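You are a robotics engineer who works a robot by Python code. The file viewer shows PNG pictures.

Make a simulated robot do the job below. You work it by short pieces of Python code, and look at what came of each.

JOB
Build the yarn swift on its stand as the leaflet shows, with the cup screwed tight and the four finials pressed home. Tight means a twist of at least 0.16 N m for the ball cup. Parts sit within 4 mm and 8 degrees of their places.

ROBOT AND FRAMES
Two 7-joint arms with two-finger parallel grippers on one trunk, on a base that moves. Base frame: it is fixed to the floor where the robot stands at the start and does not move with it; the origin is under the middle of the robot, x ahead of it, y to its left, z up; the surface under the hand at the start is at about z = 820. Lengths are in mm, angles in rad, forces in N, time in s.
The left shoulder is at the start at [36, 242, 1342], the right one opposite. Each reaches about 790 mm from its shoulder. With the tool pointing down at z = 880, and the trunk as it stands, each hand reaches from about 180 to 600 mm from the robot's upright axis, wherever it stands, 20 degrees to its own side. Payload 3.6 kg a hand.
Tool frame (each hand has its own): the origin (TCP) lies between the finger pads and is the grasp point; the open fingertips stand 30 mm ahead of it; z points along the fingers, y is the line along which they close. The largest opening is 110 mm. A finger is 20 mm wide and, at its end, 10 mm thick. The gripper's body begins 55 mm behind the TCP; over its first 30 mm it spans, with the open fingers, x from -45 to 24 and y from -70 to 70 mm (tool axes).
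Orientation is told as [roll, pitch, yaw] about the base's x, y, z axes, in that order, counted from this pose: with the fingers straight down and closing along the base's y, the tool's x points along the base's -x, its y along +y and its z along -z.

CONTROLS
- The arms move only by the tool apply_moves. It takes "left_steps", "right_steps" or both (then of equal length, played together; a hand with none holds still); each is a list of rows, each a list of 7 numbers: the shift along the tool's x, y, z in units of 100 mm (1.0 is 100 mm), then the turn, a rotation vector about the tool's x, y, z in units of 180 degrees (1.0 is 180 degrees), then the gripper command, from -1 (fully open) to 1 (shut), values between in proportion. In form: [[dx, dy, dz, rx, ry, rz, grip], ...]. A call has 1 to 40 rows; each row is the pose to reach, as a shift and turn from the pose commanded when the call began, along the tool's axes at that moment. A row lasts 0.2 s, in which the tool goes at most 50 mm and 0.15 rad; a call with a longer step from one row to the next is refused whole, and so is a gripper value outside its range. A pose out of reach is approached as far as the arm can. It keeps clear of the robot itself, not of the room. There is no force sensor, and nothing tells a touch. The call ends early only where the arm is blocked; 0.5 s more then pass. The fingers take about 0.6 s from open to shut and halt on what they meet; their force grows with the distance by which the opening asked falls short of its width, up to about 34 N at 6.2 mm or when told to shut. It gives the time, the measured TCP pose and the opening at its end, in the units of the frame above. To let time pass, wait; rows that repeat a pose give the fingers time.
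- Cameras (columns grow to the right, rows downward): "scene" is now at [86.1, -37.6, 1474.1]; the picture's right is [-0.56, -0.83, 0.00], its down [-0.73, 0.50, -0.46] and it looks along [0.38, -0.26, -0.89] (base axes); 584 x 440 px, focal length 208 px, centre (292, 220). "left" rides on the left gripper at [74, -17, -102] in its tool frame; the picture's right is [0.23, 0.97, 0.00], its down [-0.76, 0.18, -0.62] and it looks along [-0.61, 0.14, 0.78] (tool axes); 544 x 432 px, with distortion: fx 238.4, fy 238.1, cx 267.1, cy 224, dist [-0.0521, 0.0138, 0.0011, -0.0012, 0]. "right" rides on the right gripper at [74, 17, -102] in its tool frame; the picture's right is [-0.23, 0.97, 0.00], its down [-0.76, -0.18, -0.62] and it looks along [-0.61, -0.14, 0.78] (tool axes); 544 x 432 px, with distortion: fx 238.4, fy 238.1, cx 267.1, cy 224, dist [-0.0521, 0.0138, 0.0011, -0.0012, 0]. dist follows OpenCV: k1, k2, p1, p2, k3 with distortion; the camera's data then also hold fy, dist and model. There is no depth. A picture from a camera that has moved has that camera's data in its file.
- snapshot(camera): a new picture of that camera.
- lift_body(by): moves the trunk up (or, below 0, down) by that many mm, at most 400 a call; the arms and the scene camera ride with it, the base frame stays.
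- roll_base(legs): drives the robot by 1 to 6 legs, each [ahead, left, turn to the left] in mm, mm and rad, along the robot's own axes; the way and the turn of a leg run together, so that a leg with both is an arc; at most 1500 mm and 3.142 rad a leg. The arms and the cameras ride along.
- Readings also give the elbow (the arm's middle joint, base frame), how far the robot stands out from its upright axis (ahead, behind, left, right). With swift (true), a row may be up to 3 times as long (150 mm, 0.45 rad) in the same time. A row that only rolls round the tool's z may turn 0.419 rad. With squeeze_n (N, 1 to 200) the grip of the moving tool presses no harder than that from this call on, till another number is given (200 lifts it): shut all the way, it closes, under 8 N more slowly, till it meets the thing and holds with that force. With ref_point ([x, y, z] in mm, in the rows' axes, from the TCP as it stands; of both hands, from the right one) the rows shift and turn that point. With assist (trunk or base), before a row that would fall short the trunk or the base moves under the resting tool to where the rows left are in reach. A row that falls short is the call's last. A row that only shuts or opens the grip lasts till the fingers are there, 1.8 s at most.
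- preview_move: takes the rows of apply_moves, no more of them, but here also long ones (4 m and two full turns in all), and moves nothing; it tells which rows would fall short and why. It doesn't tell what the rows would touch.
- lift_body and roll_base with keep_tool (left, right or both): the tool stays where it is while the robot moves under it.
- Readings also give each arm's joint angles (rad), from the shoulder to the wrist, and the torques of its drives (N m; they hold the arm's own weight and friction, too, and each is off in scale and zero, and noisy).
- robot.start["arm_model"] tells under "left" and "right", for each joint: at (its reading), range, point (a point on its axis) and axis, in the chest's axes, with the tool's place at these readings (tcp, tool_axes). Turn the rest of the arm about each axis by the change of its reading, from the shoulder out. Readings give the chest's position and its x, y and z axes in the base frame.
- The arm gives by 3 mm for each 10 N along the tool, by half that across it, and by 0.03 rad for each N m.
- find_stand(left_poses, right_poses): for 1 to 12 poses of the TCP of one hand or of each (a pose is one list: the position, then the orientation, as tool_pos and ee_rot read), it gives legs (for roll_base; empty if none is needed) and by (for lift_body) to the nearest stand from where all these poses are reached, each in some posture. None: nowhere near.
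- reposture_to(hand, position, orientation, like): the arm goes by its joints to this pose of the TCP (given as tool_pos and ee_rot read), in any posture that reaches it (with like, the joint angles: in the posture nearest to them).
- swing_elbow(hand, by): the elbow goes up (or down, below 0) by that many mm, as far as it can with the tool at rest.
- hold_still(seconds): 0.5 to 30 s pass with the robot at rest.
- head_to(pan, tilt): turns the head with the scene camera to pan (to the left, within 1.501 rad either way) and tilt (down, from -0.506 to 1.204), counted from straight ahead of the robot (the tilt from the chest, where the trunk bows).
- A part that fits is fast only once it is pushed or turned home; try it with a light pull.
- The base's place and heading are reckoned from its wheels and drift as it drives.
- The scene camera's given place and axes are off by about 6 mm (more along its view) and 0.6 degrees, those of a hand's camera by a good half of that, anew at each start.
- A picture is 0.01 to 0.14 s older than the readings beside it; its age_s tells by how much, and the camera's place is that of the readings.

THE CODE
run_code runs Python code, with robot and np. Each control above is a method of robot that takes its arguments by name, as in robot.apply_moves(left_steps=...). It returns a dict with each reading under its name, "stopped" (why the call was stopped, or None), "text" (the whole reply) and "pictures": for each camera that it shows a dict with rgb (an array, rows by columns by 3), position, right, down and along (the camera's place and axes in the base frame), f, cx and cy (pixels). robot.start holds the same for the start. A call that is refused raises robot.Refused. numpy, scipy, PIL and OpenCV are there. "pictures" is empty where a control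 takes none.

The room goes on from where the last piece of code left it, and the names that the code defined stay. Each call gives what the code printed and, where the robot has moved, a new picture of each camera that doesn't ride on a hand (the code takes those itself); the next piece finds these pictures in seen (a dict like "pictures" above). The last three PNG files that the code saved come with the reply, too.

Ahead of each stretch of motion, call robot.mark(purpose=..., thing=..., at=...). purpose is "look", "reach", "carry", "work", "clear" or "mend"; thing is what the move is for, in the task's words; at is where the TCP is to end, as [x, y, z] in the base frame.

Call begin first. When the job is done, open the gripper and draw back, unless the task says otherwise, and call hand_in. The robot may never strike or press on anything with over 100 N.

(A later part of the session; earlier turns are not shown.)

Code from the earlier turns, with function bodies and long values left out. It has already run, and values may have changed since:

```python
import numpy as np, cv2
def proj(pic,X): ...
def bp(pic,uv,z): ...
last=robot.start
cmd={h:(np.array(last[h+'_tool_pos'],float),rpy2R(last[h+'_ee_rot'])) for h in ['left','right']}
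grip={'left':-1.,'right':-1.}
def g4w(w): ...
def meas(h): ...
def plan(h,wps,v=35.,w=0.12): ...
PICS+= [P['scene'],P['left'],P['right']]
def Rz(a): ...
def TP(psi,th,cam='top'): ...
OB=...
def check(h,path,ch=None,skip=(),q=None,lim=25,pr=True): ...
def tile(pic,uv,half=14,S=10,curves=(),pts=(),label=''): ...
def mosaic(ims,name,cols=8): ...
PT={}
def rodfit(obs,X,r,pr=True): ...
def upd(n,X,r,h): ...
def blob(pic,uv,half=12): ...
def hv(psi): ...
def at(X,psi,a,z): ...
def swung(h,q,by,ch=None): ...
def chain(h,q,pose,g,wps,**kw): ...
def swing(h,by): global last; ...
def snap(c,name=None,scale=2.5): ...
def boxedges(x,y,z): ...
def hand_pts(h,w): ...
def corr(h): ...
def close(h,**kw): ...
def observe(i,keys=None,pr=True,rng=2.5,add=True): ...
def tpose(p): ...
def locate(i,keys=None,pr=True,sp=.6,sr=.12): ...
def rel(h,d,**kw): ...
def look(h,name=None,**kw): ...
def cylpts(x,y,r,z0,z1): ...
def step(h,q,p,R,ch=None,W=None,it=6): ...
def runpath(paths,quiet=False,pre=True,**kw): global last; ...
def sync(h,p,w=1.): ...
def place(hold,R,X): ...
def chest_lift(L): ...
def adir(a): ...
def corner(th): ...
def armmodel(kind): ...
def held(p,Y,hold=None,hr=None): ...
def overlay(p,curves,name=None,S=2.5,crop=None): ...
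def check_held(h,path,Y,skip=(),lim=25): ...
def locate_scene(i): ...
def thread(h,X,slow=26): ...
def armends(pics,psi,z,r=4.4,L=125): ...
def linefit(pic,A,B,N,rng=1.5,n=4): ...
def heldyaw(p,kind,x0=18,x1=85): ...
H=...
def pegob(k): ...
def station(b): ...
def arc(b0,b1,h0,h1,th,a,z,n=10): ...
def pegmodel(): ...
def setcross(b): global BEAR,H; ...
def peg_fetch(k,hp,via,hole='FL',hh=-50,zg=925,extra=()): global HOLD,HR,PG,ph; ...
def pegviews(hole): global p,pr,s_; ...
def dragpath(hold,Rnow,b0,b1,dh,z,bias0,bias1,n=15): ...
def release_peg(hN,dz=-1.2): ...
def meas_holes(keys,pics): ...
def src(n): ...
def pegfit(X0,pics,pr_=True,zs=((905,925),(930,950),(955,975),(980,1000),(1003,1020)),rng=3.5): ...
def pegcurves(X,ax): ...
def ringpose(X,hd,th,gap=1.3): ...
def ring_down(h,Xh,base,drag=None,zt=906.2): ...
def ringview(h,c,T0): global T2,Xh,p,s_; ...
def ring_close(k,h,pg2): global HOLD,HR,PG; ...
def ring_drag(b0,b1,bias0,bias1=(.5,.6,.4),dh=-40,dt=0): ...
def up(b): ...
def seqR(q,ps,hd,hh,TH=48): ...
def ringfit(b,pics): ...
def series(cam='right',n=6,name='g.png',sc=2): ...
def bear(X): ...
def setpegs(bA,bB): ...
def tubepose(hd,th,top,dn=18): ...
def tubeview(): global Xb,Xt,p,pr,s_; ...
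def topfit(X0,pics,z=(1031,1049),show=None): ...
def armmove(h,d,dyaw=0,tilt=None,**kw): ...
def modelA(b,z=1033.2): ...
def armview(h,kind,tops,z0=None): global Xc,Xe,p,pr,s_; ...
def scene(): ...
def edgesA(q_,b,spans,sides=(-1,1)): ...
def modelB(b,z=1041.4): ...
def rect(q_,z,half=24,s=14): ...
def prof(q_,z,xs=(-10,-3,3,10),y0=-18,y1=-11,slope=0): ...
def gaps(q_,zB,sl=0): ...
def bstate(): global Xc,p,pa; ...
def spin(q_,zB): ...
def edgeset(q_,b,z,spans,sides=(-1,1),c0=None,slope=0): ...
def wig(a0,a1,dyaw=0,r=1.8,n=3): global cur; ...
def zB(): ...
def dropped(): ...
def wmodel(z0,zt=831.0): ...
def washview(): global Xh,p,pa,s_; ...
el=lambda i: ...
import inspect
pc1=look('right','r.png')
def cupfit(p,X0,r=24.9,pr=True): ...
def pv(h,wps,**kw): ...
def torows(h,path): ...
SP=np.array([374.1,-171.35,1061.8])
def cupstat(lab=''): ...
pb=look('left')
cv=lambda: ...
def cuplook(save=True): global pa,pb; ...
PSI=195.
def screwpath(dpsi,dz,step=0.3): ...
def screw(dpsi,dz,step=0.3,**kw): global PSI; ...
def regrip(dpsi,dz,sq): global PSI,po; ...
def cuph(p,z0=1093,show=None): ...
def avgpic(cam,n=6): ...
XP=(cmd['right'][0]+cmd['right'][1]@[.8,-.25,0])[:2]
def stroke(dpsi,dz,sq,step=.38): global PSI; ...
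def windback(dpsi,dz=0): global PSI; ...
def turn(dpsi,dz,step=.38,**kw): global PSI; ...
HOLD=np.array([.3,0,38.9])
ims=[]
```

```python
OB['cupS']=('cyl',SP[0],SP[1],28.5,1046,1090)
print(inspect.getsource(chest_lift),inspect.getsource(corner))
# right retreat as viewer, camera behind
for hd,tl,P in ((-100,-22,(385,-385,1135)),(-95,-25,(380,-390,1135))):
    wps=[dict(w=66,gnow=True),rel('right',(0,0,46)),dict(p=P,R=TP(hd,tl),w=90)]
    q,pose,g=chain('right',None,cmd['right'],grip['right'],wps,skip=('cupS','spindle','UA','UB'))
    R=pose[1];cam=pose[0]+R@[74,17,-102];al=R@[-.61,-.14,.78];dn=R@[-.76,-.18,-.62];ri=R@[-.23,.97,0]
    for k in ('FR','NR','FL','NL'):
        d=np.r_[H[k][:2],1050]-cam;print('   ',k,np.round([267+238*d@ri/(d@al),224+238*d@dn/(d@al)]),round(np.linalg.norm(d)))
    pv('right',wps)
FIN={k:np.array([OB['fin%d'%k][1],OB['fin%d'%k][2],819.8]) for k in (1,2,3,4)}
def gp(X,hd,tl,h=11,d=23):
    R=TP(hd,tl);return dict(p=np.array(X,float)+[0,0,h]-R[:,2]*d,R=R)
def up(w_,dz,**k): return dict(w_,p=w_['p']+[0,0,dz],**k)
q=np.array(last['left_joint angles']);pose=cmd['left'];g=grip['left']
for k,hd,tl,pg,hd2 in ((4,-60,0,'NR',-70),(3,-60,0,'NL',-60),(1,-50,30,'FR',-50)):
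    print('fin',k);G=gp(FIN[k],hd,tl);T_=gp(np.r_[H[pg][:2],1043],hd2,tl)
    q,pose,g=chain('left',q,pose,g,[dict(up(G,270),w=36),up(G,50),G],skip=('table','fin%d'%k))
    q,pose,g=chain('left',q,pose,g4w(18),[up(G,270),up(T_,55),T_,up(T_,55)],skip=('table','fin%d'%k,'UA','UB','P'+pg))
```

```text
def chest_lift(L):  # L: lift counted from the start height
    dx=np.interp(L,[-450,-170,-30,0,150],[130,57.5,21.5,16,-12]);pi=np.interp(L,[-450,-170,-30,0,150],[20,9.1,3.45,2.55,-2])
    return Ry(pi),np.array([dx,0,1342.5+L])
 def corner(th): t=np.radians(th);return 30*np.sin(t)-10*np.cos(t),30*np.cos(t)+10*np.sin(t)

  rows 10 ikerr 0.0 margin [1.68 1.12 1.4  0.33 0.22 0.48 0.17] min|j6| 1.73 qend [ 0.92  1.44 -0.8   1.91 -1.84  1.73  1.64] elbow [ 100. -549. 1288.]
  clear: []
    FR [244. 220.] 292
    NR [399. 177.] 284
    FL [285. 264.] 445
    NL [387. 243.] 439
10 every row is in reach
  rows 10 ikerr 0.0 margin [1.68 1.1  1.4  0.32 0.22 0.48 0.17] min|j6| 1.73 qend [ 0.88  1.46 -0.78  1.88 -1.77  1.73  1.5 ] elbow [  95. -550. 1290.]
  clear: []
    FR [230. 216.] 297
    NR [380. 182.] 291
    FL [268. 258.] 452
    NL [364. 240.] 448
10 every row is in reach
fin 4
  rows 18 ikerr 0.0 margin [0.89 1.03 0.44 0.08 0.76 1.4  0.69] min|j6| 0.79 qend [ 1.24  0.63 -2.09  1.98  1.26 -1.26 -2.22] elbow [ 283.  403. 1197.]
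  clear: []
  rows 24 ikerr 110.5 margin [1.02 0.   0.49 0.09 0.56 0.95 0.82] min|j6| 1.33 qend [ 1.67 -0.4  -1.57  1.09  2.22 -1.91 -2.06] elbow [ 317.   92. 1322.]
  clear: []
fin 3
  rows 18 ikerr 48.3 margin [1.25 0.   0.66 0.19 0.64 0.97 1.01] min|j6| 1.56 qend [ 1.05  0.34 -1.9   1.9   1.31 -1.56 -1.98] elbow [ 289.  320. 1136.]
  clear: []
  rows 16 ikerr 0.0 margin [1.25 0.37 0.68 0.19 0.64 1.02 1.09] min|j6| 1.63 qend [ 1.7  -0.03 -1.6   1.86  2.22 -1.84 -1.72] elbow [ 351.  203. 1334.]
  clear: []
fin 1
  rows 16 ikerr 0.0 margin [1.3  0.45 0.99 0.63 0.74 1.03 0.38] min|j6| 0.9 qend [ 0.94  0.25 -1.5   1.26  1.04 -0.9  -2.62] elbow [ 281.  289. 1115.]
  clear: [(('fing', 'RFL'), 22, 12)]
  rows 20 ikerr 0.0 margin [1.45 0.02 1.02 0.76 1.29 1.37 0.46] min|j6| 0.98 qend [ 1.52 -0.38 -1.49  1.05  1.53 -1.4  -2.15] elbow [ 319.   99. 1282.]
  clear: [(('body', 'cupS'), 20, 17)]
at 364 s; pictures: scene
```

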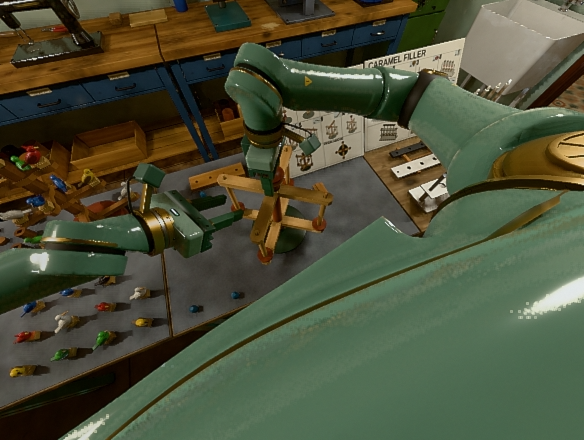

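```python
for z_,uv in ((819.8,[(0,415),(100,371),(171,337),(240,306)]),):
    s=scene();print([np.round(bp(s,np.array(u_,float),z_)) for u_ in uv])
RV=[dict(w=66,gnow=True),rel('right',(0,0,46)),dict(p=(385,-400,1135),R=TP(-100,-22),w=90)]
def pv2(wl,wr_=RV):
    pl=plan('left',[dict(w_,wr=.5) for w_ in wl],v=120);pr=plan('right',[dict(w_,wr=9) for w_ in wr_],v=999);pr=pr+[pr[-1]]*(len(pl)-len(pr))
    return len(pl),robot.preview_move(left_steps=torows('left',pl),right_steps=torows('right',pr))['text'][:260]
for k,pg,hd1,opts in ((4,'NR',-70,[(-75,25),(-75,35),(-75,45),(-90,35),(-90,45),(-60,45)]),(1,'FR',-50,[(-50,30),(-60,35),(-60,45),(-75,35),(-75,45)])):
  for hd,tl in opts:
    G=gp(FIN[k],hd1,tl);T_=gp(np.r_[H[pg][:2],1035],hd,tl)
    wl=[dict(up(G,270),w=36),G,up(G,270),up(T_,65),T_]
    print(pg,hd,tl,pv2(wl))
    q,pose,g=chain('left',None,cmd['left'],grip['left'],wl,skip=('table','fin%d'%k,'UA','UB','P'+pg))
```

```text
pic 326
scene 326 4 [ 0.2 -0.  -0.1]
[array([333., 609., 820.]), array([292., 403., 820.]), array([265., 234., 820.]), array([230.,  49., 820.])]
NR -75 25 (13, 'left hand would fall short: row 2, 3, 8, 9 (row 2: joint 4 at its end (1 is at the shoulder); short by 72.0 mm and 0.175 rad; the last pose is in reach with the trunk moved by 50.0 mm; with assist the robot looks for a place from which the rows are in reach)')
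  rows 37 ikerr 26.6 margin [1.03 0.05 0.45 0.   1.08 1.64 0.38] min|j6| 0.67 qend [ 1.61 -0.36 -1.78  1.54  1.6  -1.19 -2.12] elbow [ 323.  106. 1298.]
  clear: [(('body', 'cupS'), 23, 36)]
NR -75 35 (13, 'left hand would fall short: row 2, 3, 8, 9, 10, 11 (row 2: joint 4 at its end (1 is at the shoulder); short by 90.0 mm and 0.175 rad; another posture of the arm reaches the last pose; with assist the robot looks for a place from which the rows are in reach)')
  rows 37 ikerr 43.2 margin [1.04 0.14 0.35 0.   1.22 1.78 0.18] min|j6| 0.4 qend [ 1.55 -0.27 -1.81  1.68  1.3  -1.07 -2.  ] elbow [ 333.  132. 1281.]
  clear: [(('body', 'cupS'), 17, 36), (('body', 'birds3'), 18, 14)]
NR -75 45 (13, 'left hand would fall short: row 2, 3, 8, 9, 10, 11, 12 (row 2: joint 4 at its end (1 is at the shoulder); short by 95.0 mm and 0.087 rad; another posture of the arm reaches the last pose; with assist the robot looks for a place from which the rows are in reach')
  rows 37 ikerr 53.0 margin [0.91 0.22 0.03 0.   1.28 1.81 0.  ] min|j6| 0.13 qend [ 1.45 -0.18 -1.81  1.78  0.98 -1.01 -1.89] elbow [ 337.  157. 1250.]
  clear: [(('body', 'birds3'), 12, 14), (('body', 'cupS'), 16, 36)]
NR -90 35 (13, 'left hand would fall short: row 2, 3, 8, 9, 10 (row 2: joint 4 at its end (1 is at the shoulder); short by 90.0 mm and 0.175 rad; the last pose is in reach with the trunk moved by -50.0 mm; with assist the robot looks for a place from which the rows are in rea')
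  rows 37 ikerr 39.2 margin [1.04 0.17 0.35 0.   1.19 1.9  0.18] min|j6| 0.4 qend [ 1.56 -0.23 -1.8   1.62  1.49 -0.91 -2.48] elbow [ 337.  142. 1284.]
  clear: [(('body', 'cupS'), 7, 36), (('body', 'birds3'), 18, 14)]
NR -90 45 (13, 'left hand would fall short: row 2, 3, 8, 9, 10, 11 (row 2: joint 4 at its end (1 is at the shoulder); short by 95.0 mm and 0.087 rad; another posture of the arm reaches the last pose; with assist the robot looks for a place from which the rows are in reach)')
  rows 37 ikerr 45.0 margin [0.91 0.25 0.03 0.   1.28 2.04 0.  ] min|j6| 0.13 qend [ 1.52 -0.15 -1.85  1.71  1.21 -0.7  -2.39] elbow [ 343.  167. 1271.]
  clear: [(('body', 'cupS'), 0, 36), (('body', 'birds3'), 12, 14)]
NR -60 45 (13, 'left hand would fall short: row 2, 3, 8, 9, 10, 11, 12, 13 (row 2: joint 4 at its end (1 is at the shoulder); short by 95.0 mm and 0.087 rad; another posture of the arm reaches the last pose; with assist the robot looks for a place from which the rows are in r')
  rows 37 ikerr 63.1 margin [0.91 0.14 0.03 0.   1.28 1.5  0.  ] min|j6| 0.13 qend [ 1.4  -0.26 -1.81  1.8   0.94 -1.32 -1.5 ] elbow [ 326.  134. 1238.]
  clear: [(('body', 'birds3'), 12, 14)]
FR -50 30 (12, 'every row is in reach')
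  rows 32 ikerr 0.0 margin [1.23 0.01 0.64 0.3  1.16 1.64 0.6 ] min|j6| 0.65 qend [ 1.52 -0.39 -1.74  1.01  1.55 -1.14 -2.17] elbow [ 316.   95. 1278.]
  clear: [(('body', 'cupS'), 17, 31), (('fing', 'RFL'), 22, 11)]
FR -60 35 (12, 'every row is in reach')
  rows 30 ikerr 0.0 margin [1.28 0.1  0.69 0.31 1.24 1.77 0.63] min|j6| 0.59 qend [ 1.48 -0.3  -1.71  1.1   1.48 -1.01 -2.38] elbow [ 327.  120. 1266.]
  clear: [(('body', 'cupS'), 6, 29), (('fing', 'RFL'), 22, 10)]
FR -60 45 (12, 'every row is in reach')
  rows 30 ikerr 0.0 margin [1.41 0.2  0.82 0.3  1.56 1.86 0.71] min|j6| 0.46 qend [ 1.4  -0.2  -1.69  1.26  1.15 -0.88 -2.24] elbow [ 332.  149. 1241.]
  clear: [(('body', 'cupS'), -4, 29), (('wrist', 'cupS'), 9, 29), (('fing', 'RFL'), 22, 10)]
FR -75 35 (12, 'every row is in reach')
  rows 30 ikerr 0.0 margin [1.28 0.11 0.69 0.31 1.07 1.76 0.14] min|j6| 0.59 qend [ 1.42 -0.29 -1.6   1.01  1.66 -1.02 -2.87] elbow [ 326.  125. 1250.]
  clear: [(('body', 'cupS'), 3, 29), (('fing', 'RFL'), 22, 10)]
FR -75 45 (12, 'every row is in reach')
  rows 30 ikerr 0.0 margin [1.4  0.22 0.82 0.3  1.25 1.91 0.15] min|j6| 0.46 qend [ 1.4  -0.18 -1.67  1.16  1.51 -0.76 -2.85] elbow [ 334.  156. 1241.]
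  clear: [(('body', 'cupS'), -9, 29), (('wrist', 'cupS'), 16, 29), (('body', 'spindle'), 22, 29), (('fing', 'RFL'), 22, 10), (('fing', 'cupS'), 24, 29)]
at 364 s; pictures: scene
```

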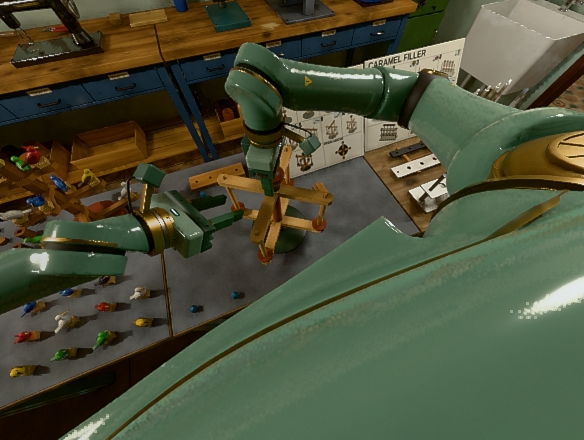

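```python
for k,pg,hd1,opts in ((1,'NR',-50,[(-65,25),(-60,30),(-70,30),(-55,35)]),(2,'FR',-28,[(-40,30),(-40,35),(-35,40),(-30,35),(-45,33)]),(3,'NL',-50,[(-60,0)]),(4,'FL',-60,[(-50,0)])):
  for hd,tl in opts:
    G=gp(FIN[k],hd1,tl);T_=gp(np.r_[H[pg][:2],1038],hd,tl)
    U_=up(G,290 if k<3 else 270)
    wl=[dict(U_,w=36),G,U_,up(T_,70),T_]
    print(k,pg,hd,tl,pv2(wl))
    q,pose,g=chain('left',None,cmd['left'],grip['left'],wl[:2],skip=('table','fin%d'%k))
    q,pose,g=chain('left',q,pose,g4w(20),wl[2:],skip=('table','fin%d'%k,'UA','UB','P'+pg))
```

```text
1 NR -65 25 (12, 'every row is in reach')
  rows 15 ikerr 0.0 margin [1.15 0.56 0.6  0.3  1.03 1.69 0.53] min|j6| 0.72 qend [ 1.23  0.16 -1.97  1.21  1.28 -0.72 -2.47] elbow [ 325.  264. 1180.]
  clear: [(('body', 'RFL'), 20, 14), (('fing', 'RFL'), 22, 12), (('body', 'UB'), 23, 10)]
  rows 21 ikerr 0.0 margin [1.1  0.01 0.61 0.75 1.03 1.58 0.6 ] min|j6| 0.78 qend [ 1.63 -0.39 -1.8   1.55  1.57 -1.25 -1.86] elbow [ 319.   97. 1306.]
  clear: [(('fing', 'cupS'), 19, 15)]
1 NR -60 30 (12, 'every row is in reach')
  rows 15 ikerr 0.0 margin [1.19 0.61 0.63 0.3  1.17 1.75 0.6 ] min|j6| 0.65 qend [ 1.19  0.21 -1.94  1.26  1.1  -0.65 -2.4 ] elbow [ 318.  280. 1171.]
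  clear: [(('fing', 'RFL'), 22, 12)]
  rows 21 ikerr 0.0 margin [1.13 0.03 0.64 0.67 1.17 1.57 0.66] min|j6| 0.72 qend [ 1.6  -0.37 -1.8   1.63  1.41 -1.28 -1.66] elbow [ 322.  102. 1297.]
  clear: [(('fing', 'cupS'), 18, 15)]
1 NR -70 30 (12, 'every row is in reach')
  rows 15 ikerr 0.0 margin [1.19 0.61 0.63 0.3  1.17 1.75 0.6 ] min|j6| 0.65 qend [ 1.19  0.21 -1.94  1.26  1.1  -0.65 -2.4 ] elbow [ 318.  280. 1171.]
  clear: [(('fing', 'RFL'), 22, 12)]
  rows 21 ikerr 0.0 margin [1.16 0.08 0.64 0.68 1.17 1.64 0.66] min|j6| 0.72 qend [ 1.58 -0.32 -1.79  1.63  1.43 -1.19 -1.92] elbow [ 327.  115. 1291.]
  clear: [(('fing', 'cupS'), 18, 15)]
1 NR -55 35 (12, 'every row is in reach')
  rows 14 ikerr 0.0 margin [1.23 0.66 0.68 0.3  1.31 1.81 0.67] min|j6| 0.58 qend [ 1.14  0.26 -1.89  1.29  0.91 -0.58 -2.34] elbow [ 309.  294. 1158.]
  clear: [(('fing', 'RFL'), 22, 11)]
  rows 21 ikerr 0.0 margin [1.19 0.04 0.69 0.6  1.31 1.49 0.71] min|j6| 0.66 qend [ 1.55 -0.36 -1.8   1.69  1.26 -1.36 -1.46] elbow [ 322.  105. 1281.]
  clear: [(('fing', 'cupS'), 18, 15)]
2 FR -40 30 (13, 'left hand would fall short: row 6, 13 (row 6: the arm is stretched; short by 32.0 mm and 0.0 rad; the last pose is in reach with the trunk moved by -200.0 mm; with assist the robot looks for a place from which the rows are in reach)')
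  rows 18 ikerr 32.6 margin [1.27 0.14 0.68 0.15 1.11 1.67 0.05] min|j6| 0.63 qend [ 1.15 -0.11 -1.88  0.49  1.6  -0.63 -2.69] elbow [ 309.  179. 1161.]
  clear: [(('fing', 'rack'), 13, 17)]
  rows 20 ikerr 1078.9 margin [0. 0. 0. 0. 0. 0. 0.] min|j6| 0.69 qend [-1.15 -0.4  -2.57  0.03 -2.86  2.86 -3.  ] elbow [-230.  104. 1235.]
  clear: [(('body', 'cupS'), 18, 19)]
2 FR -40 35 (13, 'left hand would fall short: row 6 (row 6: joint 7 at its end (1 is at the shoulder); short by 11.0 mm and 0.0 rad; the last pose is in reach with the trunk moved by -200.0 mm; with assist the robot looks for a place from which the rows are in reach)')
  rows 18 ikerr 26.6 margin [1.3  0.11 0.77 0.03 1.24 1.73 0.  ] min|j6| 0.5 qend [ 1.05 -0.3  -1.63  0.06  1.62 -0.5  -3.  ] elbow [ 283.  122. 1151.]
  clear: [(('fing', 'rack'), 13, 17)]
  rows 20 ikerr 1111.1 margin [0. 0. 0. 0. 0. 0. 0.] min|j6| 0.63 qend [-1.15 -0.4  -2.57  0.03 -2.86  2.86 -3.  ] elbow [-230.  104. 1235.]
  clear: [(('body', 'cupS'), 10, 19)]
2 FR -35 40 (13, 'every row is in reach')
  rows 18 ikerr 0.3 margin [1.34 0.21 0.78 0.23 1.43 1.78 0.09] min|j6| 0.39 qend [ 1.06 -0.2  -1.7   0.26  1.41 -0.39 -2.91] elbow [ 292.  152. 1146.]
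  clear: [(('fing', 'rack'), 13, 17)]
  rows 20 ikerr 0.0 margin [1.11 0.   0.36 0.63 1.3  1.67 0.75] min|j6| 0.35 qend [ 1.56 -0.4  -1.85  1.17  1.24 -1.16 -1.58] elbow [ 317.   95. 1284.]
  clear: [(('body', 'cupS'), 1, 19), (('wrist', 'cupS'), 21, 19)]
2 FR -30 35 (13, 'left hand would fall short: row 6, 12, 13 (row 6: joint 7 at its end (1 is at the shoulder); short by 11.0 mm and 0.0 rad; no clear posture reaches the last pose from here; it does with the base 71.0 mm ahead and -71.0 to the left and the trunk moved by 150.0;')
  rows 18 ikerr 26.6 margin [1.3  0.11 0.77 0.03 1.24 1.73 0.  ] min|j6| 0.5 qend [ 1.05 -0.3  -1.63  0.06  1.62 -0.5  -3.  ] elbow [ 283.  122. 1151.]
  clear: [(('fing', 'rack'), 13, 17)]
  rows 20 ikerr 1101.6 margin [0. 0. 0. 0. 0. 0. 0.] min|j6| 0.63 qend [-1.15 -0.4  -2.57  0.03 -2.86  2.86 -3.  ] elbow [-230.  104. 1235.]
  clear: [(('body', 'cupS'), 7, 19)]
2 FR -45 33 (13, 'left hand would fall short: row 6 (row 6: joint 7 at its end (1 is at the shoulder); short by 18.0 mm and 0.0 rad; the last pose is in reach with the trunk moved by -200.0 mm; with assist the robot looks for a place from which the rows are in reach)')
  rows 18 ikerr 54.8 margin [1.29 0.04 0.77 0.   1.16 1.71 0.  ] min|j6| 0.55 qend [ 1.04 -0.36 -1.6   0.03  1.7  -0.55 -3.  ] elbow [ 274.  103. 1154.]
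  clear: [(('fing', 'rack'), 13, 17)]
  rows 20 ikerr 1142.6 margin [0. 0. 0. 0. 0. 0. 0.] min|j6| 0.65 qend [-1.15 -0.4  -2.57  0.03 -2.86  2.86 -3.  ] elbow [-230.  104. 1235.]
  clear: [(('body', 'cupS'), 14, 19)]
3 NL -60 0 (12, 'every row is in reach')
  rows 18 ikerr 0.0 margin [0.98 0.64 0.42 0.13 0.74 1.43 0.75] min|j6| 0.83 qend [ 1.25  0.24 -2.14  1.9   1.33 -1.32 -1.73] elbow [ 323.  293. 1184.]
  clear: []
  rows 14 ikerr 0.0 margin [1.07 0.35 0.46 0.19 0.6  1.21 1.18] min|j6| 1.39 qend [ 1.71 -0.06 -1.79  1.85  2.06 -1.59 -1.82] elbow [ 351.  195. 1329.]
  clear: []
4 FL -50 0 (13, 'every row is in reach')
  rows 17 ikerr 0.0 margin [0.89 1.03 0.44 0.08 0.76 1.4  0.69] min|j6| 0.79 qend [ 1.25  0.62 -2.1   1.98  1.26 -1.26 -2.22] elbow [ 284.  403. 1198.]
  clear: []
  rows 19 ikerr 0.0 margin [1.02 0.28 0.48 0.09 0.49 1.14 0.72] min|j6| 1.33 qend [ 1.67 -0.13 -1.82  1.14  2.2  -1.63 -2.28] elbow [ 347.  174. 1317.]
  clear: []
at 364 s; pictures: scene
```

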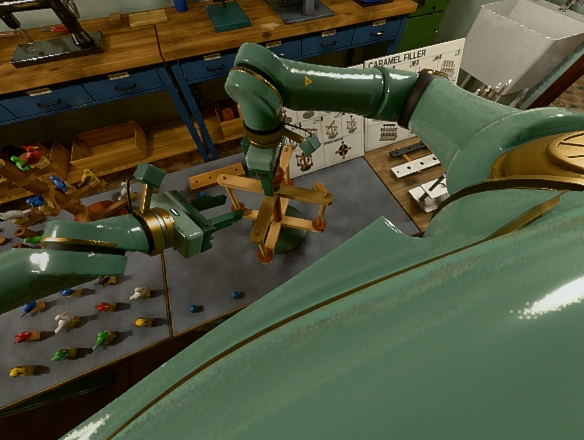

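```python
for sh in ((-22,-130),(-26,-160)):
    print('=== shift',sh)
    ch=(np.array(last['chest axes']).T,np.array(last['chest position'])+[sh[0],sh[1],0]);SH=np.r_[sh,0.]
    G=gp(FIN[3],-50,0)
    q,pose,g=chain('left',None,cmd['left'],grip['left'],[dict(p=(335,90,1090),R=TP(-62,28)),dict(p=G['p']-SH+[12,0,150],R=G['R'],w=36)])
    pose=(pose[0]+SH,pose[1])
    for k,hd1,tl,pg,hd2 in ((3,-50,0,'NR',-70),(4,-30,0,'NL',-50),(1,-25,18,'FR',-40),(2,-15,36,'FL',-25)):
        print('fin',k,pg);G=gp(FIN[k],hd1,tl);T_=gp(np.r_[H[pg][:2],1038],hd2,tl)
        U_=up(G,262);U_['p']=U_['p']+([25,-20,0] if k>2 else [-30,20,0])
        q,pose,g=chain('left',q,pose,g,([dict(U_,w=36)] if k!=3 else [])+[up(G,50),G],skip=('table','fin%d'%k),ch=ch)
        q,pose,g=chain('left',q,pose,g4w(20),[up(G,50),U_,up(T_,48),T_,up(T_,48)],skip=('table','fin%d'%k,'UA','UB','P'+pg),ch=ch)
```

```text
=== shift (-22, -130)
  rows 10 ikerr 0.0 margin [1.26 1.08 0.46 0.09 1.23 1.45 0.7 ] min|j6| 0.79 qend [ 1.68  0.78 -2.11  2.34  1.64 -1.41 -1.99] elbow [ 282.  442. 1309.]
  clear: []
fin 3 NR
  rows 5 ikerr 0.0 margin [1.4  1.1  0.45 0.21 1.34 1.47 0.95] min|j6| 1.27 qend [ 1.22  0.7  -2.09  2.03  1.22 -1.27 -2.06] elbow [ 247.  292. 1196.]
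  clear: []
  rows 22 ikerr 0.0 margin [1.07 0.21 0.49 0.13 0.64 1.14 0.94] min|j6| 1.32 qend [ 1.75 -0.18 -1.68  1.64  2.21 -1.73 -2.04] elbow [ 319.   28. 1345.]
  clear: []
fin 4 NL
  rows 21 ikerr 0.0 margin [1.12 0.33 0.57 0.21 0.66 1.1  0.83] min|j6| 1.14 qend [ 1.19  1.   -1.99  1.94  1.28 -1.14 -2.17] elbow [ 186.  360. 1220.]
  clear: []
  rows 20 ikerr 0.0 margin [1.12 0.78 0.58 0.19 0.71 1.1  0.84] min|j6| 1.2 qend [ 1.82  0.39 -1.75  2.18  2.15 -1.66 -1.75] elbow [ 314.  204. 1362.]
  clear: []
fin 1 FR
  rows 15 ikerr 0.0 margin [1.17 0.81 0.79 0.36 0.77 1.22 0.84] min|j6| 0.99 qend [ 1.16  0.41 -1.77  1.3   1.26 -0.99 -2.16] elbow [ 282.  209. 1172.]
  clear: [(('body', 'UB'), -2, 10), (('body', 'PFL'), -1, 12), (('body', 'RFL'), 2, 14), (('wrist', 'UB'), 14, 12), (('fing', 'RFL'), 17, 12), (('body', 'LB'), 20, 14), (('fing', 'LB'), 21, 13), (('wrist', 'PFL'), 23, 14)]
  rows 21 ikerr 0.0 margin [1.29 0.32 0.8  0.62 1.03 1.33 0.88] min|j6| 1.05 qend [ 1.63 -0.08 -1.62  1.31  1.83 -1.53 -1.97] elbow [ 328.   57. 1311.]
  clear: [(('body', 'PFL'), -1, 0), (('wrist', 'PFL'), 23, 0), (('body', 'RFL'), 23, 0)]
fin 2 FL
  rows 18 ikerr 0.0 margin [1.34 0.42 0.9  0.53 1.09 1.36 0.52] min|j6| 0.54 qend [ 1.1   0.11 -1.66  0.57  1.18 -0.54 -2.48] elbow [ 288.  118. 1151.]
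  clear: [(('fing', 'rack'), 18, 17)]
  rows 18 ikerr 0.0 margin [1.39 0.6  0.87 0.47 1.47 1.43 0.68] min|j6| 0.62 qend [ 1.58  0.56 -1.66  2.04  1.31 -1.43 -1.55] elbow [ 299.  251. 1295.]
  clear: [(('fing', 'rack'), 23, 0)]
=== shift (-26, -160)
  rows 10 ikerr 0.0 margin [1.26 1.08 0.45 0.09 1.23 1.45 0.7 ] min|j6| 0.79 qend [ 1.69  0.9  -2.12  2.35  1.63 -1.42 -2.1 ] elbow [ 256.  469. 1308.]
  clear: []
fin 3 NR
  rows 5 ikerr 0.0 margin [1.4  1.19 0.45 0.21 1.35 1.48 0.85] min|j6| 1.23 qend [ 1.22  0.79 -2.09  2.04  1.21 -1.23 -2.15] elbow [ 227.  285. 1204.]
  clear: []
  rows 22 ikerr 0.0 margin [1.06 0.3  0.49 0.12 0.65 1.18 0.87] min|j6| 1.29 qend [ 1.78 -0.08 -1.7   1.74  2.21 -1.68 -2.05] elbow [ 321.   26. 1355.]
  clear: []
fin 4 NL
  rows 21 ikerr 0.0 margin [1.08 0.42 0.52 0.21 0.67 1.1  0.72] min|j6| 1.06 qend [ 1.24  1.06 -2.05  1.91  1.31 -1.06 -2.29] elbow [ 173.  340. 1233.]
  clear: []
  rows 20 ikerr 0.0 margin [1.08 0.88 0.52 0.19 0.72 1.1  0.73] min|j6| 1.13 qend [ 1.85  0.49 -1.8   2.23  2.14 -1.62 -1.82] elbow [ 298.  204. 1368.]
  clear: []
fin 1 FR
  rows 15 ikerr 0.0 margin [1.13 0.87 0.76 0.32 0.78 1.25 0.78] min|j6| 0.94 qend [ 1.18  0.47 -1.8   1.31  1.29 -0.94 -2.23] elbow [ 275.  197. 1180.]
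  clear: [(('body', 'UB'), -2, 10), (('body', 'PFL'), -1, 12), (('body', 'RFL'), 2, 14), (('wrist', 'UB'), 14, 12), (('fing', 'RFL'), 17, 12), (('body', 'LB'), 20, 14), (('fing', 'LB'), 21, 13), (('wrist', 'PFL'), 23, 14)]
  rows 21 ikerr 0.0 margin [1.26 0.41 0.77 0.61 1.01 1.38 0.81] min|j6| 1.0 qend [ 1.67  0.01 -1.66  1.41  1.85 -1.48 -1.98] elbow [ 327.   57. 1321.]
  clear: [(('body', 'PFL'), -1, 0), (('wrist', 'PFL'), 23, 0), (('body', 'RFL'), 23, 0)]
fin 2 FL
  rows 18 ikerr 0.0 margin [1.3  0.51 0.87 0.54 1.07 1.41 0.43] min|j6| 0.5 qend [ 1.11  0.17 -1.69  0.57  1.27 -0.5  -2.57] elbow [ 285.  105. 1153.]
  clear: [(('fing', 'rack'), 18, 17)]
  rows 18 ikerr 0.0 margin [1.35 0.65 0.83 0.44 1.44 1.51 0.6 ] min|j6| 0.58 qend [ 1.62  0.65 -1.7   2.07  1.31 -1.35 -1.61] elbow [ 281.  247. 1304.]
  clear: [(('fing', 'rack'), 23, 0)]
at 364 s; pictures: none, as the robot has not moved
```

```python
SH=np.array([-24.,-140.,0])
G=gp(FIN[3],-50,0)
pr=plan('right',[dict(w=66,gnow=True,n=2),rel('right',(0,0,48),v=25),dict(p=np.array([385,-400,1137.])-SH,R=TP(-100,-22),w=90,v=25)])
check('right',pr,skip=('cupS','spindle','UA','UB'))
pl=plan('left',[dict(n=2),dict(p=(340,90,1085),R=TP(-62,28)),dict(p=G['p']-SH+[12,0,150],R=G['R'],w=36)])
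check('left',pl)
robot.mark(purpose='clear',thing='ball cup',at=[float(x) for x in pr[-1][0]])
runpath({'right':pr,'left':pl})
pl1=look('left','l.png');pr1=look('right','r.png');s=scene()
```

```text
rows 11 ikerr 0.0 margin [1.68 1.14 1.4  0.36 0.22 0.48 0.17] min|j6| 1.84 qend [ 1.04  1.11 -0.84  2.03 -2.09  1.84  2.  ] elbow [ 184. -512. 1239.]
  clear: []
  rows 12 ikerr 0.0 margin [1.26 1.03 0.45 0.11 1.23 1.45 0.65] min|j6| 0.69 qend [ 1.69  0.82 -2.11  2.35  1.64 -1.41 -2.03] elbow [ 274.  451. 1309.]
  clear: []
right pos [ 408.1 -261.  1138.9] rpy [ -0.1 -21.9  80.1] w 90.1 err [-0.9 -1.   1.9] [-0.07 -0.1   0.06] q [ 1.02  1.1  -0.81  2.04 -2.11  1.87  1.99] elb [184.2, -508.6, 1236.9]
left pos [ 296.7  187.  1005.1] rpy [ -0.2  -0.1 129.8] w 35.8 err [-0.8  0.3  1.3] [ 0.19 -0.14 -0.23] q [ 1.69  0.82 -2.11  2.35  1.64 -1.42 -2.02] elb [271.3, 451.9, 1308.7]
t 367.3 stopped None chest [21.7, -1.4, 1312.0]
pic 327
located 327 0 d [0. 0. 0.] [0. 0. 0.] vs cmd [-0.77  0.33  1.3 ] rms None
pic 328
located 328 3 d [0.14 0.07 0.05] [-0.01 -0.03  0.01] vs cmd [-0.76 -0.93  1.95] rms 0.12
pic 329
scene 329 4 [-0.2 -0.1  0.3]
at 367 s; pictures: scene, l.png, r.png
```

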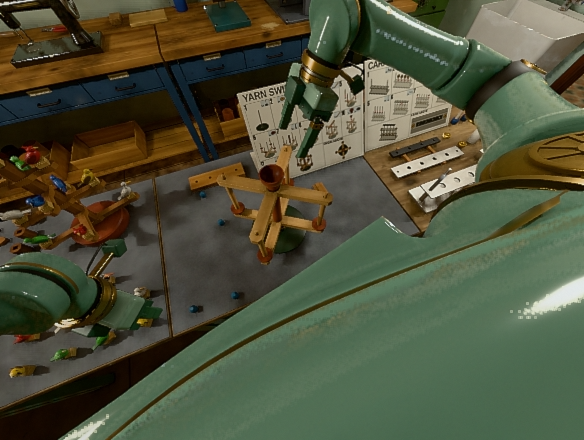

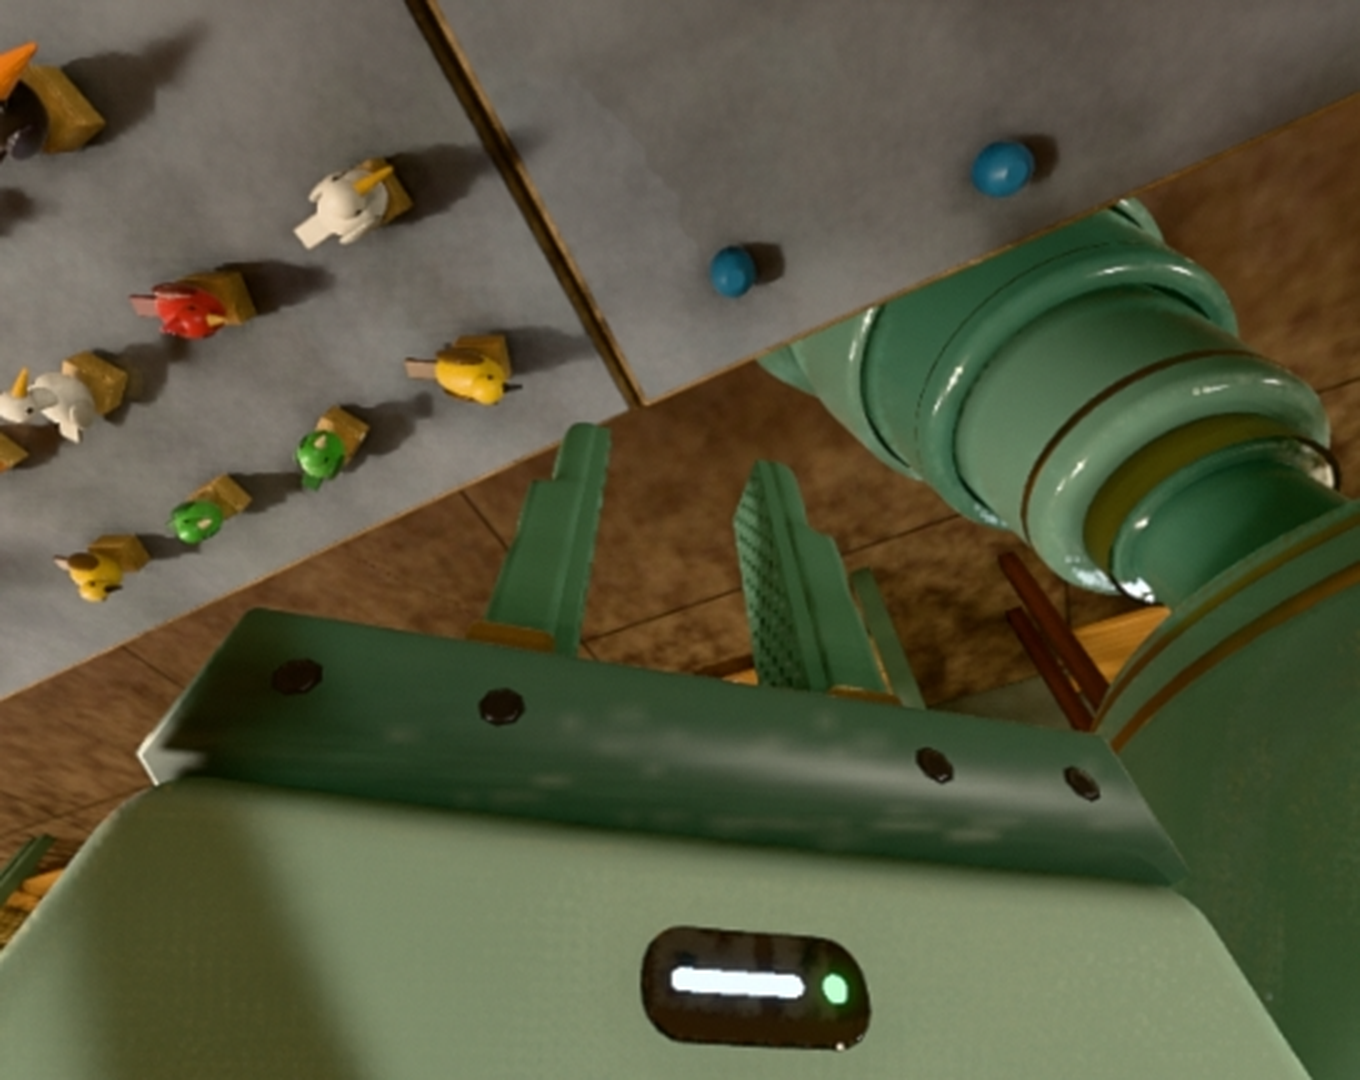

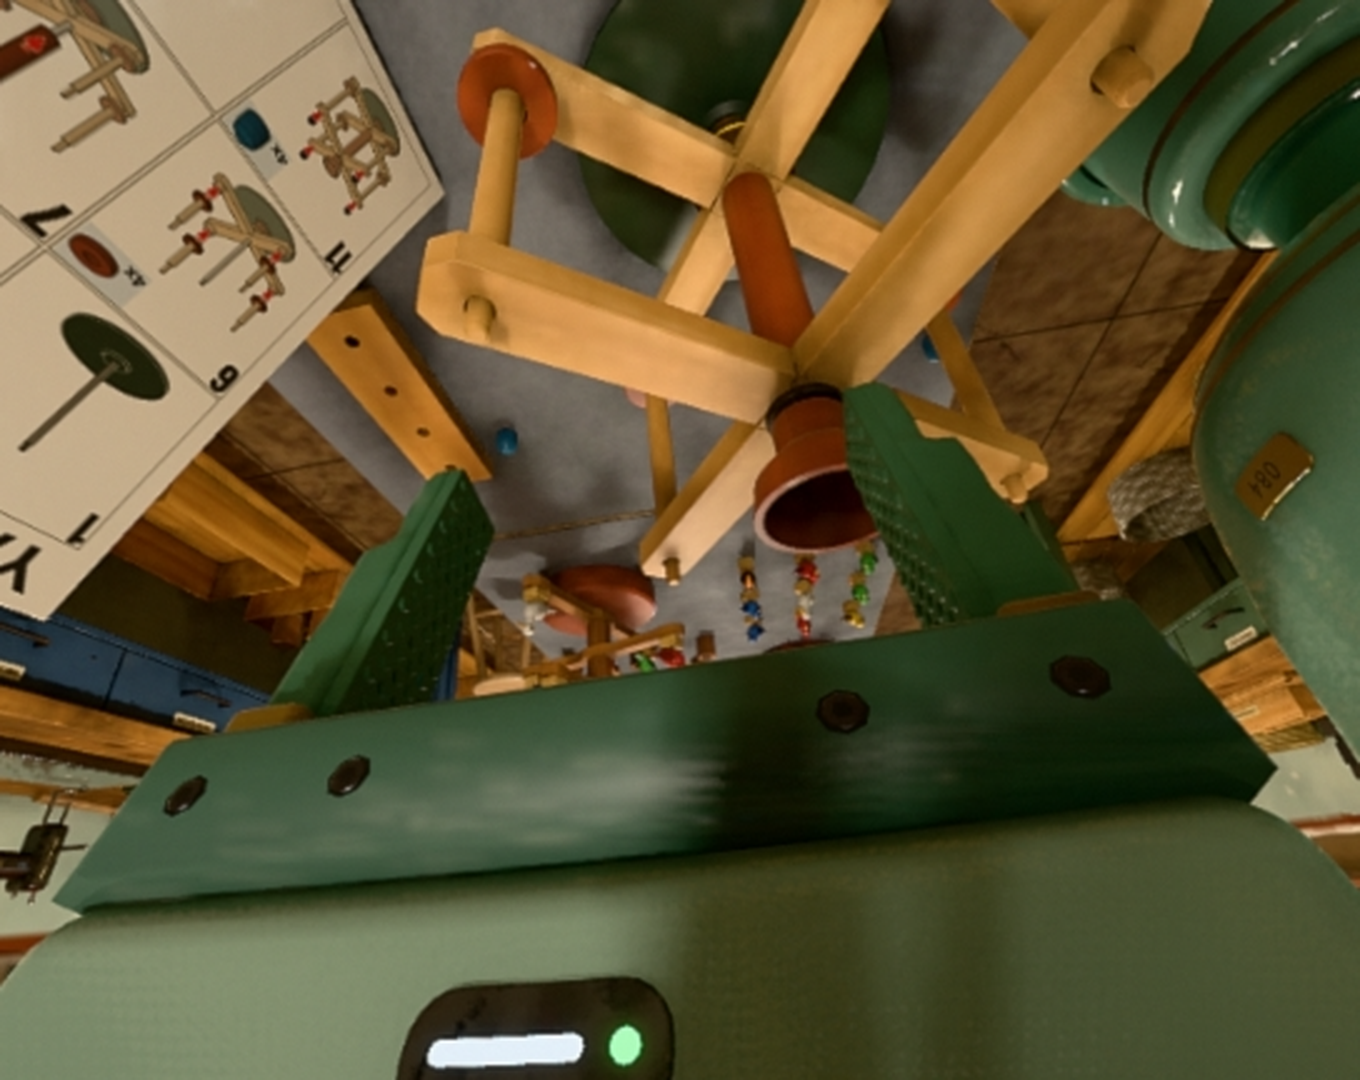

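```python
def edge_sd(P): return P[0]-(230+(P[1]-49)*np.tan(np.radians(10.3)))
c=[(i,np.round(p['position']),round(edge_sd(p['position']))) for i,p in enumerate(PICS) if p['rgb'].shape[1]==544 and edge_sd(p['position'])<70]
print(c)
print([ (i,np.round(p['along'],2)) for i,p in enumerate(PICS) if p['rgb'].shape[1]==584][:8])
fp=np.array([[x,y,z] for z in (0,) for x,y in [(270*np.cos(a)-24,300*np.sin(a)-140) for a in np.linspace(0,2*np.pi,90)]])
fp0=fp+[24,140,0]
ims=[]
for i in (283,327,281,PICS.index(pc1) if False else 282):
    ims.append(tile(PICS[i],(272,216),272,1.7,[fp,fp0]))
mosaic(ims,'m.png',2)
```

```text
[(1, array([ 272.,  -16., 1237.]), 54)]
[(0, array([ 0.39, -0.26, -0.88])), (4, array([ 0.39, -0.26, -0.88])), (7, array([ 0.39, -0.26, -0.88])), (10, array([ 0.39, -0.26, -0.88])), (13, array([ 0.39, -0.26, -0.88])), (15, array([ 0.39, -0.26, -0.88])), (22, array([ 0.39, -0.26, -0.88])), (36, array([ 0.39, -0.26, -0.88]))]
at 367 s; pictures: m.png
```

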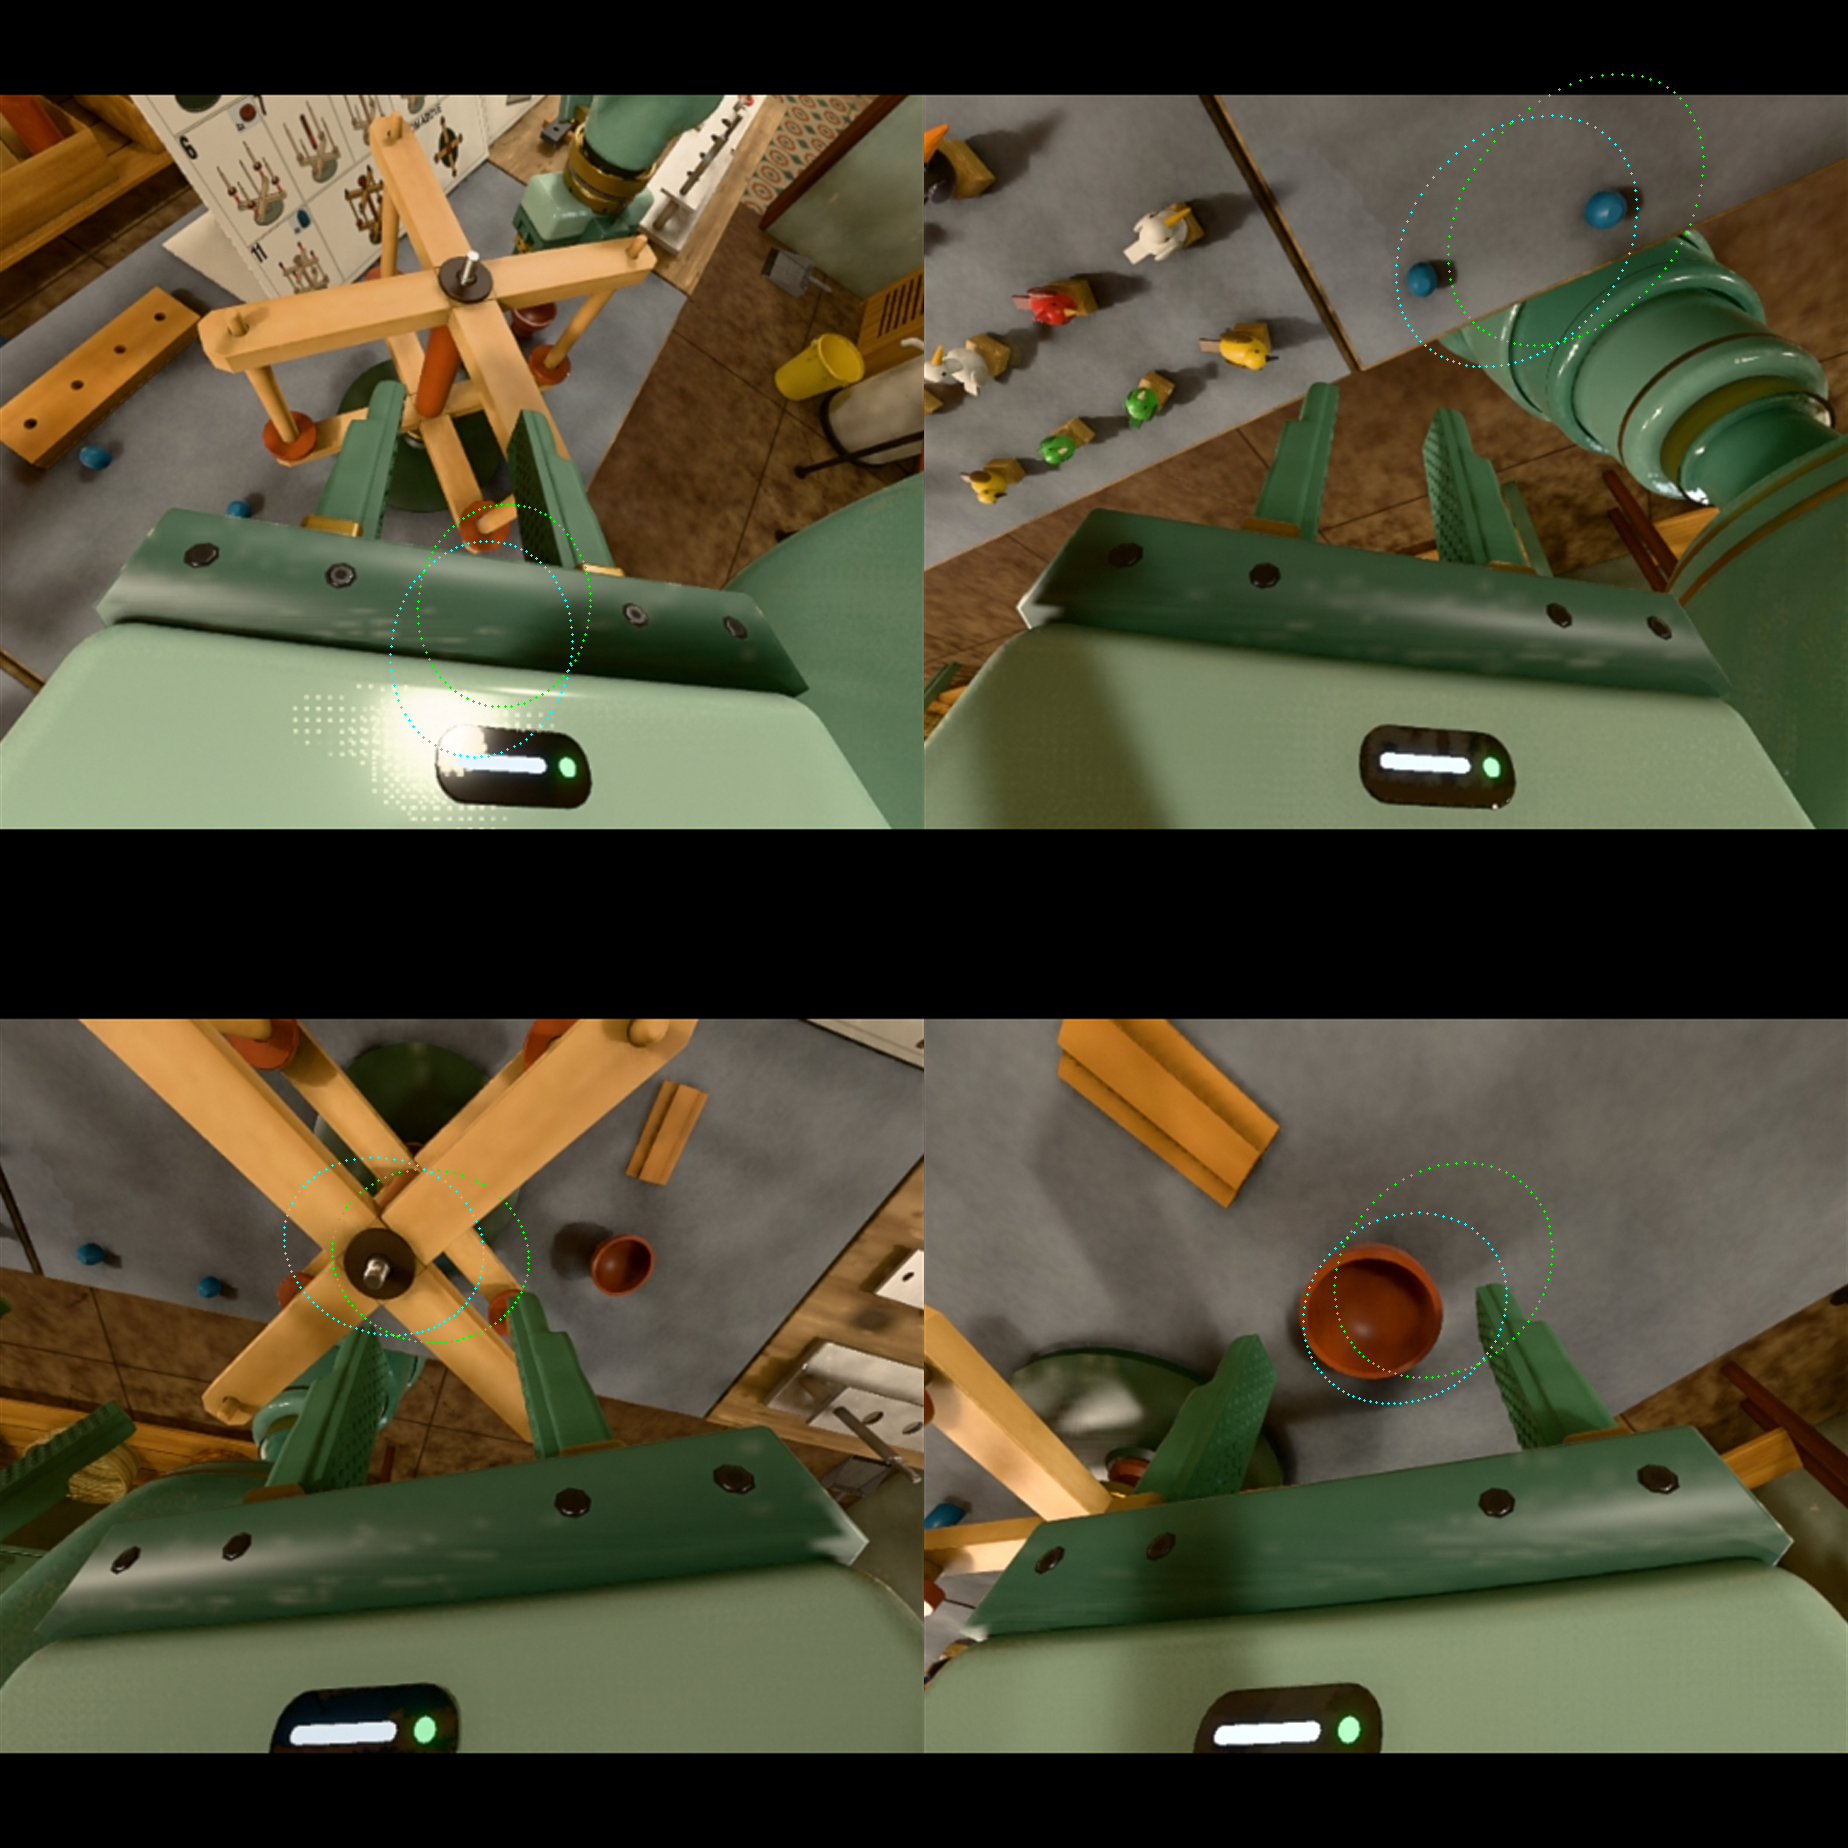

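```python
def fitfin(p,X,show=None,lab=''):
    pass
print('before',[np.round(bp(pl1,np.array(u_)/2.5,831),1) for u_ in ((1002,168),(732,271))])
before={h:meas(h) for h in cmd};b0=np.array(last['robot x, y, heading'])
robot.mark(purpose='reach',thing='first finial',at=[float(x) for x in G['p']])
r=robot.roll_base(legs=[[-24,-140,0]]);last=r;print(r['text'])
```

```text
before [array([263. ,  47.8, 831. ]), array([294.9, 156.2, 831. ])]
clock: 369.0
left_tool_pos: [274.0, 49.7, 1006.0]
left_ee_rot: [-0.002, 0.002, 2.263]
left_grip_width: 35.8
left_joint angles: [1.686, 0.819, -2.108, 2.353, 1.637, -1.419, -2.023]
left_joint torques: [9.88, -0.5, 5.34, 2.09, -0.34, 0.33, 0.03]
left_elbow: [250.3, 313.8, 1309.3]
right_tool_pos: [384.0, -398.9, 1139.1]
right_ee_rot: [-0.003, -0.383, 1.394]
right_grip_width: 90.1
right_joint angles: [1.016, 1.103, -0.81, 2.037, -2.108, 1.866, 1.988]
right_joint torques: [12.08, 5.07, 6.01, 0.67, 0.31, -0.07, 0.02]
right_elbow: [159.1, -650.6, 1237.5]
trunk travel left (down, up): [-426.0, 337.0]
robot x, y, heading: [-22.5, -138.1, -0.001]
stands out: [470.0, 296.0, 527.0, 585.0]
chest position: [-3.4, -138.8, 1313.4]
chest axes: [[0.9982, -0.0019, -0.0591], [0.0018, 1.0, -0.0012], [0.0591, 0.0011, 0.9982]]
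head pan, tilt: [-0.595, 1.089]
at 369 s; pictures: scene
```

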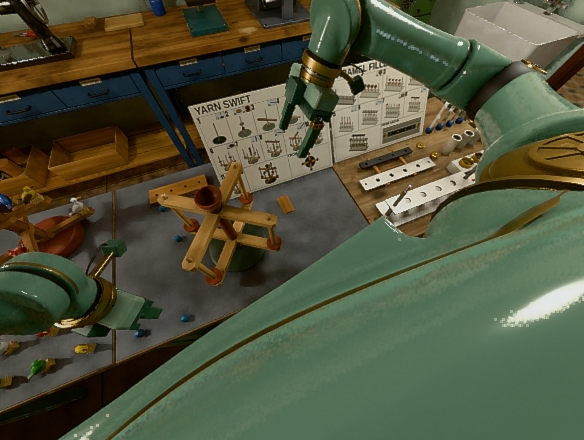

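```python
b1=np.array(last['robot x, y, heading']);dR=Rz(np.degrees(b1[2]-b0[2]))
for h in cmd:
    cmd[h]=(dR@(cmd[h][0]-np.r_[b0[:2],0])+np.r_[b1[:2],0],dR@cmd[h][1]);print(h,np.round(cmd[h][0],1),np.round(meas(h)[0]-cmd[h][0],1))
robot.snapshot(camera='left');pl2=snap('left','l.png');robot.snapshot(camera='right');pr2=snap('right','r.png');s2=snap('scene')
def blob(p,X,rad=16):
    uv=proj(p,X);D=np.linalg.norm(p['position']-X);R_=rad*p['f']/D*1.3
    im=np.asarray(p['rgb']).astype(float);yy,xx=np.mgrid[:im.shape[0],:im.shape[1]]
    b=(im[...,2]-im[...,0])/(im[...,2]+im[...,0]+12);m=np.hypot(xx-uv[0],yy-uv[1])<R_
    bg=np.median(b[m&(np.hypot(xx-uv[0],yy-uv[1])>R_*.85)]);fg=np.percentile(b[m],93)
    w=np.clip((b-bg)/(fg-bg)*2-.5,0,1)*m
    return np.array([(w*xx).sum(),(w*yy).sum()])/w.sum(),w.sum()
for k in (3,4):
    X=FIN[k]+[0,0,10]
    for p in (pl1,pl2):
        if 0<proj(p,X)[0]<544 and 0<proj(p,X)[1]<260:
            uv,a=blob(p,X);print(k,np.round(uv,1),np.round(bp(p,uv,829.8),2),round(a))
for p in (pr1,pr2,s,s2):
    i=[j for j,q_ in enumerate(PICS) if q_ is p][0];o=observe(i,['rk0','rk1','rk2','rk3'],pr=False,add=False)
    print(i,{k:np.round(bp(p,np.array(v),PT[k][2])-PT[k],1)[:2] for k,v in o.items()})
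```

```text
left [ 273.6   47.7 1003.8] [0.4 2.  2.2]
right [ 384.6 -399.1 1137. ] [-0.6  0.2  2.1]
pic 330
pic 331
pic 332
3 [400.2  67.1] [262.98  47.88 829.8 ] 382
3 [276.9 130.8] [262.58  46.55 829.8 ] 227
4 [292.6 108.4] [294.72 156.46 829.8 ] 252
4 [191.5 163.1] [295.63 154.97 829.8 ] 183
328 {'rk1': array([0.1, 0.1]), 'rk2': array([0.1, 0.4]), 'rk3': array([-0.3, -0.4])}
331 {'rk0': array([ 1.9, -1.1]), 'rk1': array([ 1.3, -0.3])}
329 {'rk0': array([-0.3, -0.2]), 'rk1': array([-0.4, -0.5]), 'rk2': array([0.8, 0.3]), 'rk3': array([-0.3,  0.6])}
332 {'rk0': array([-1.8,  0.4]), 'rk1': array([-1.6, -0.2]), 'rk2': array([-1.5,  0.4]), 'rk3': array([-1.2,  0.6])}
at 369 s; pictures: l.png, r.png
```

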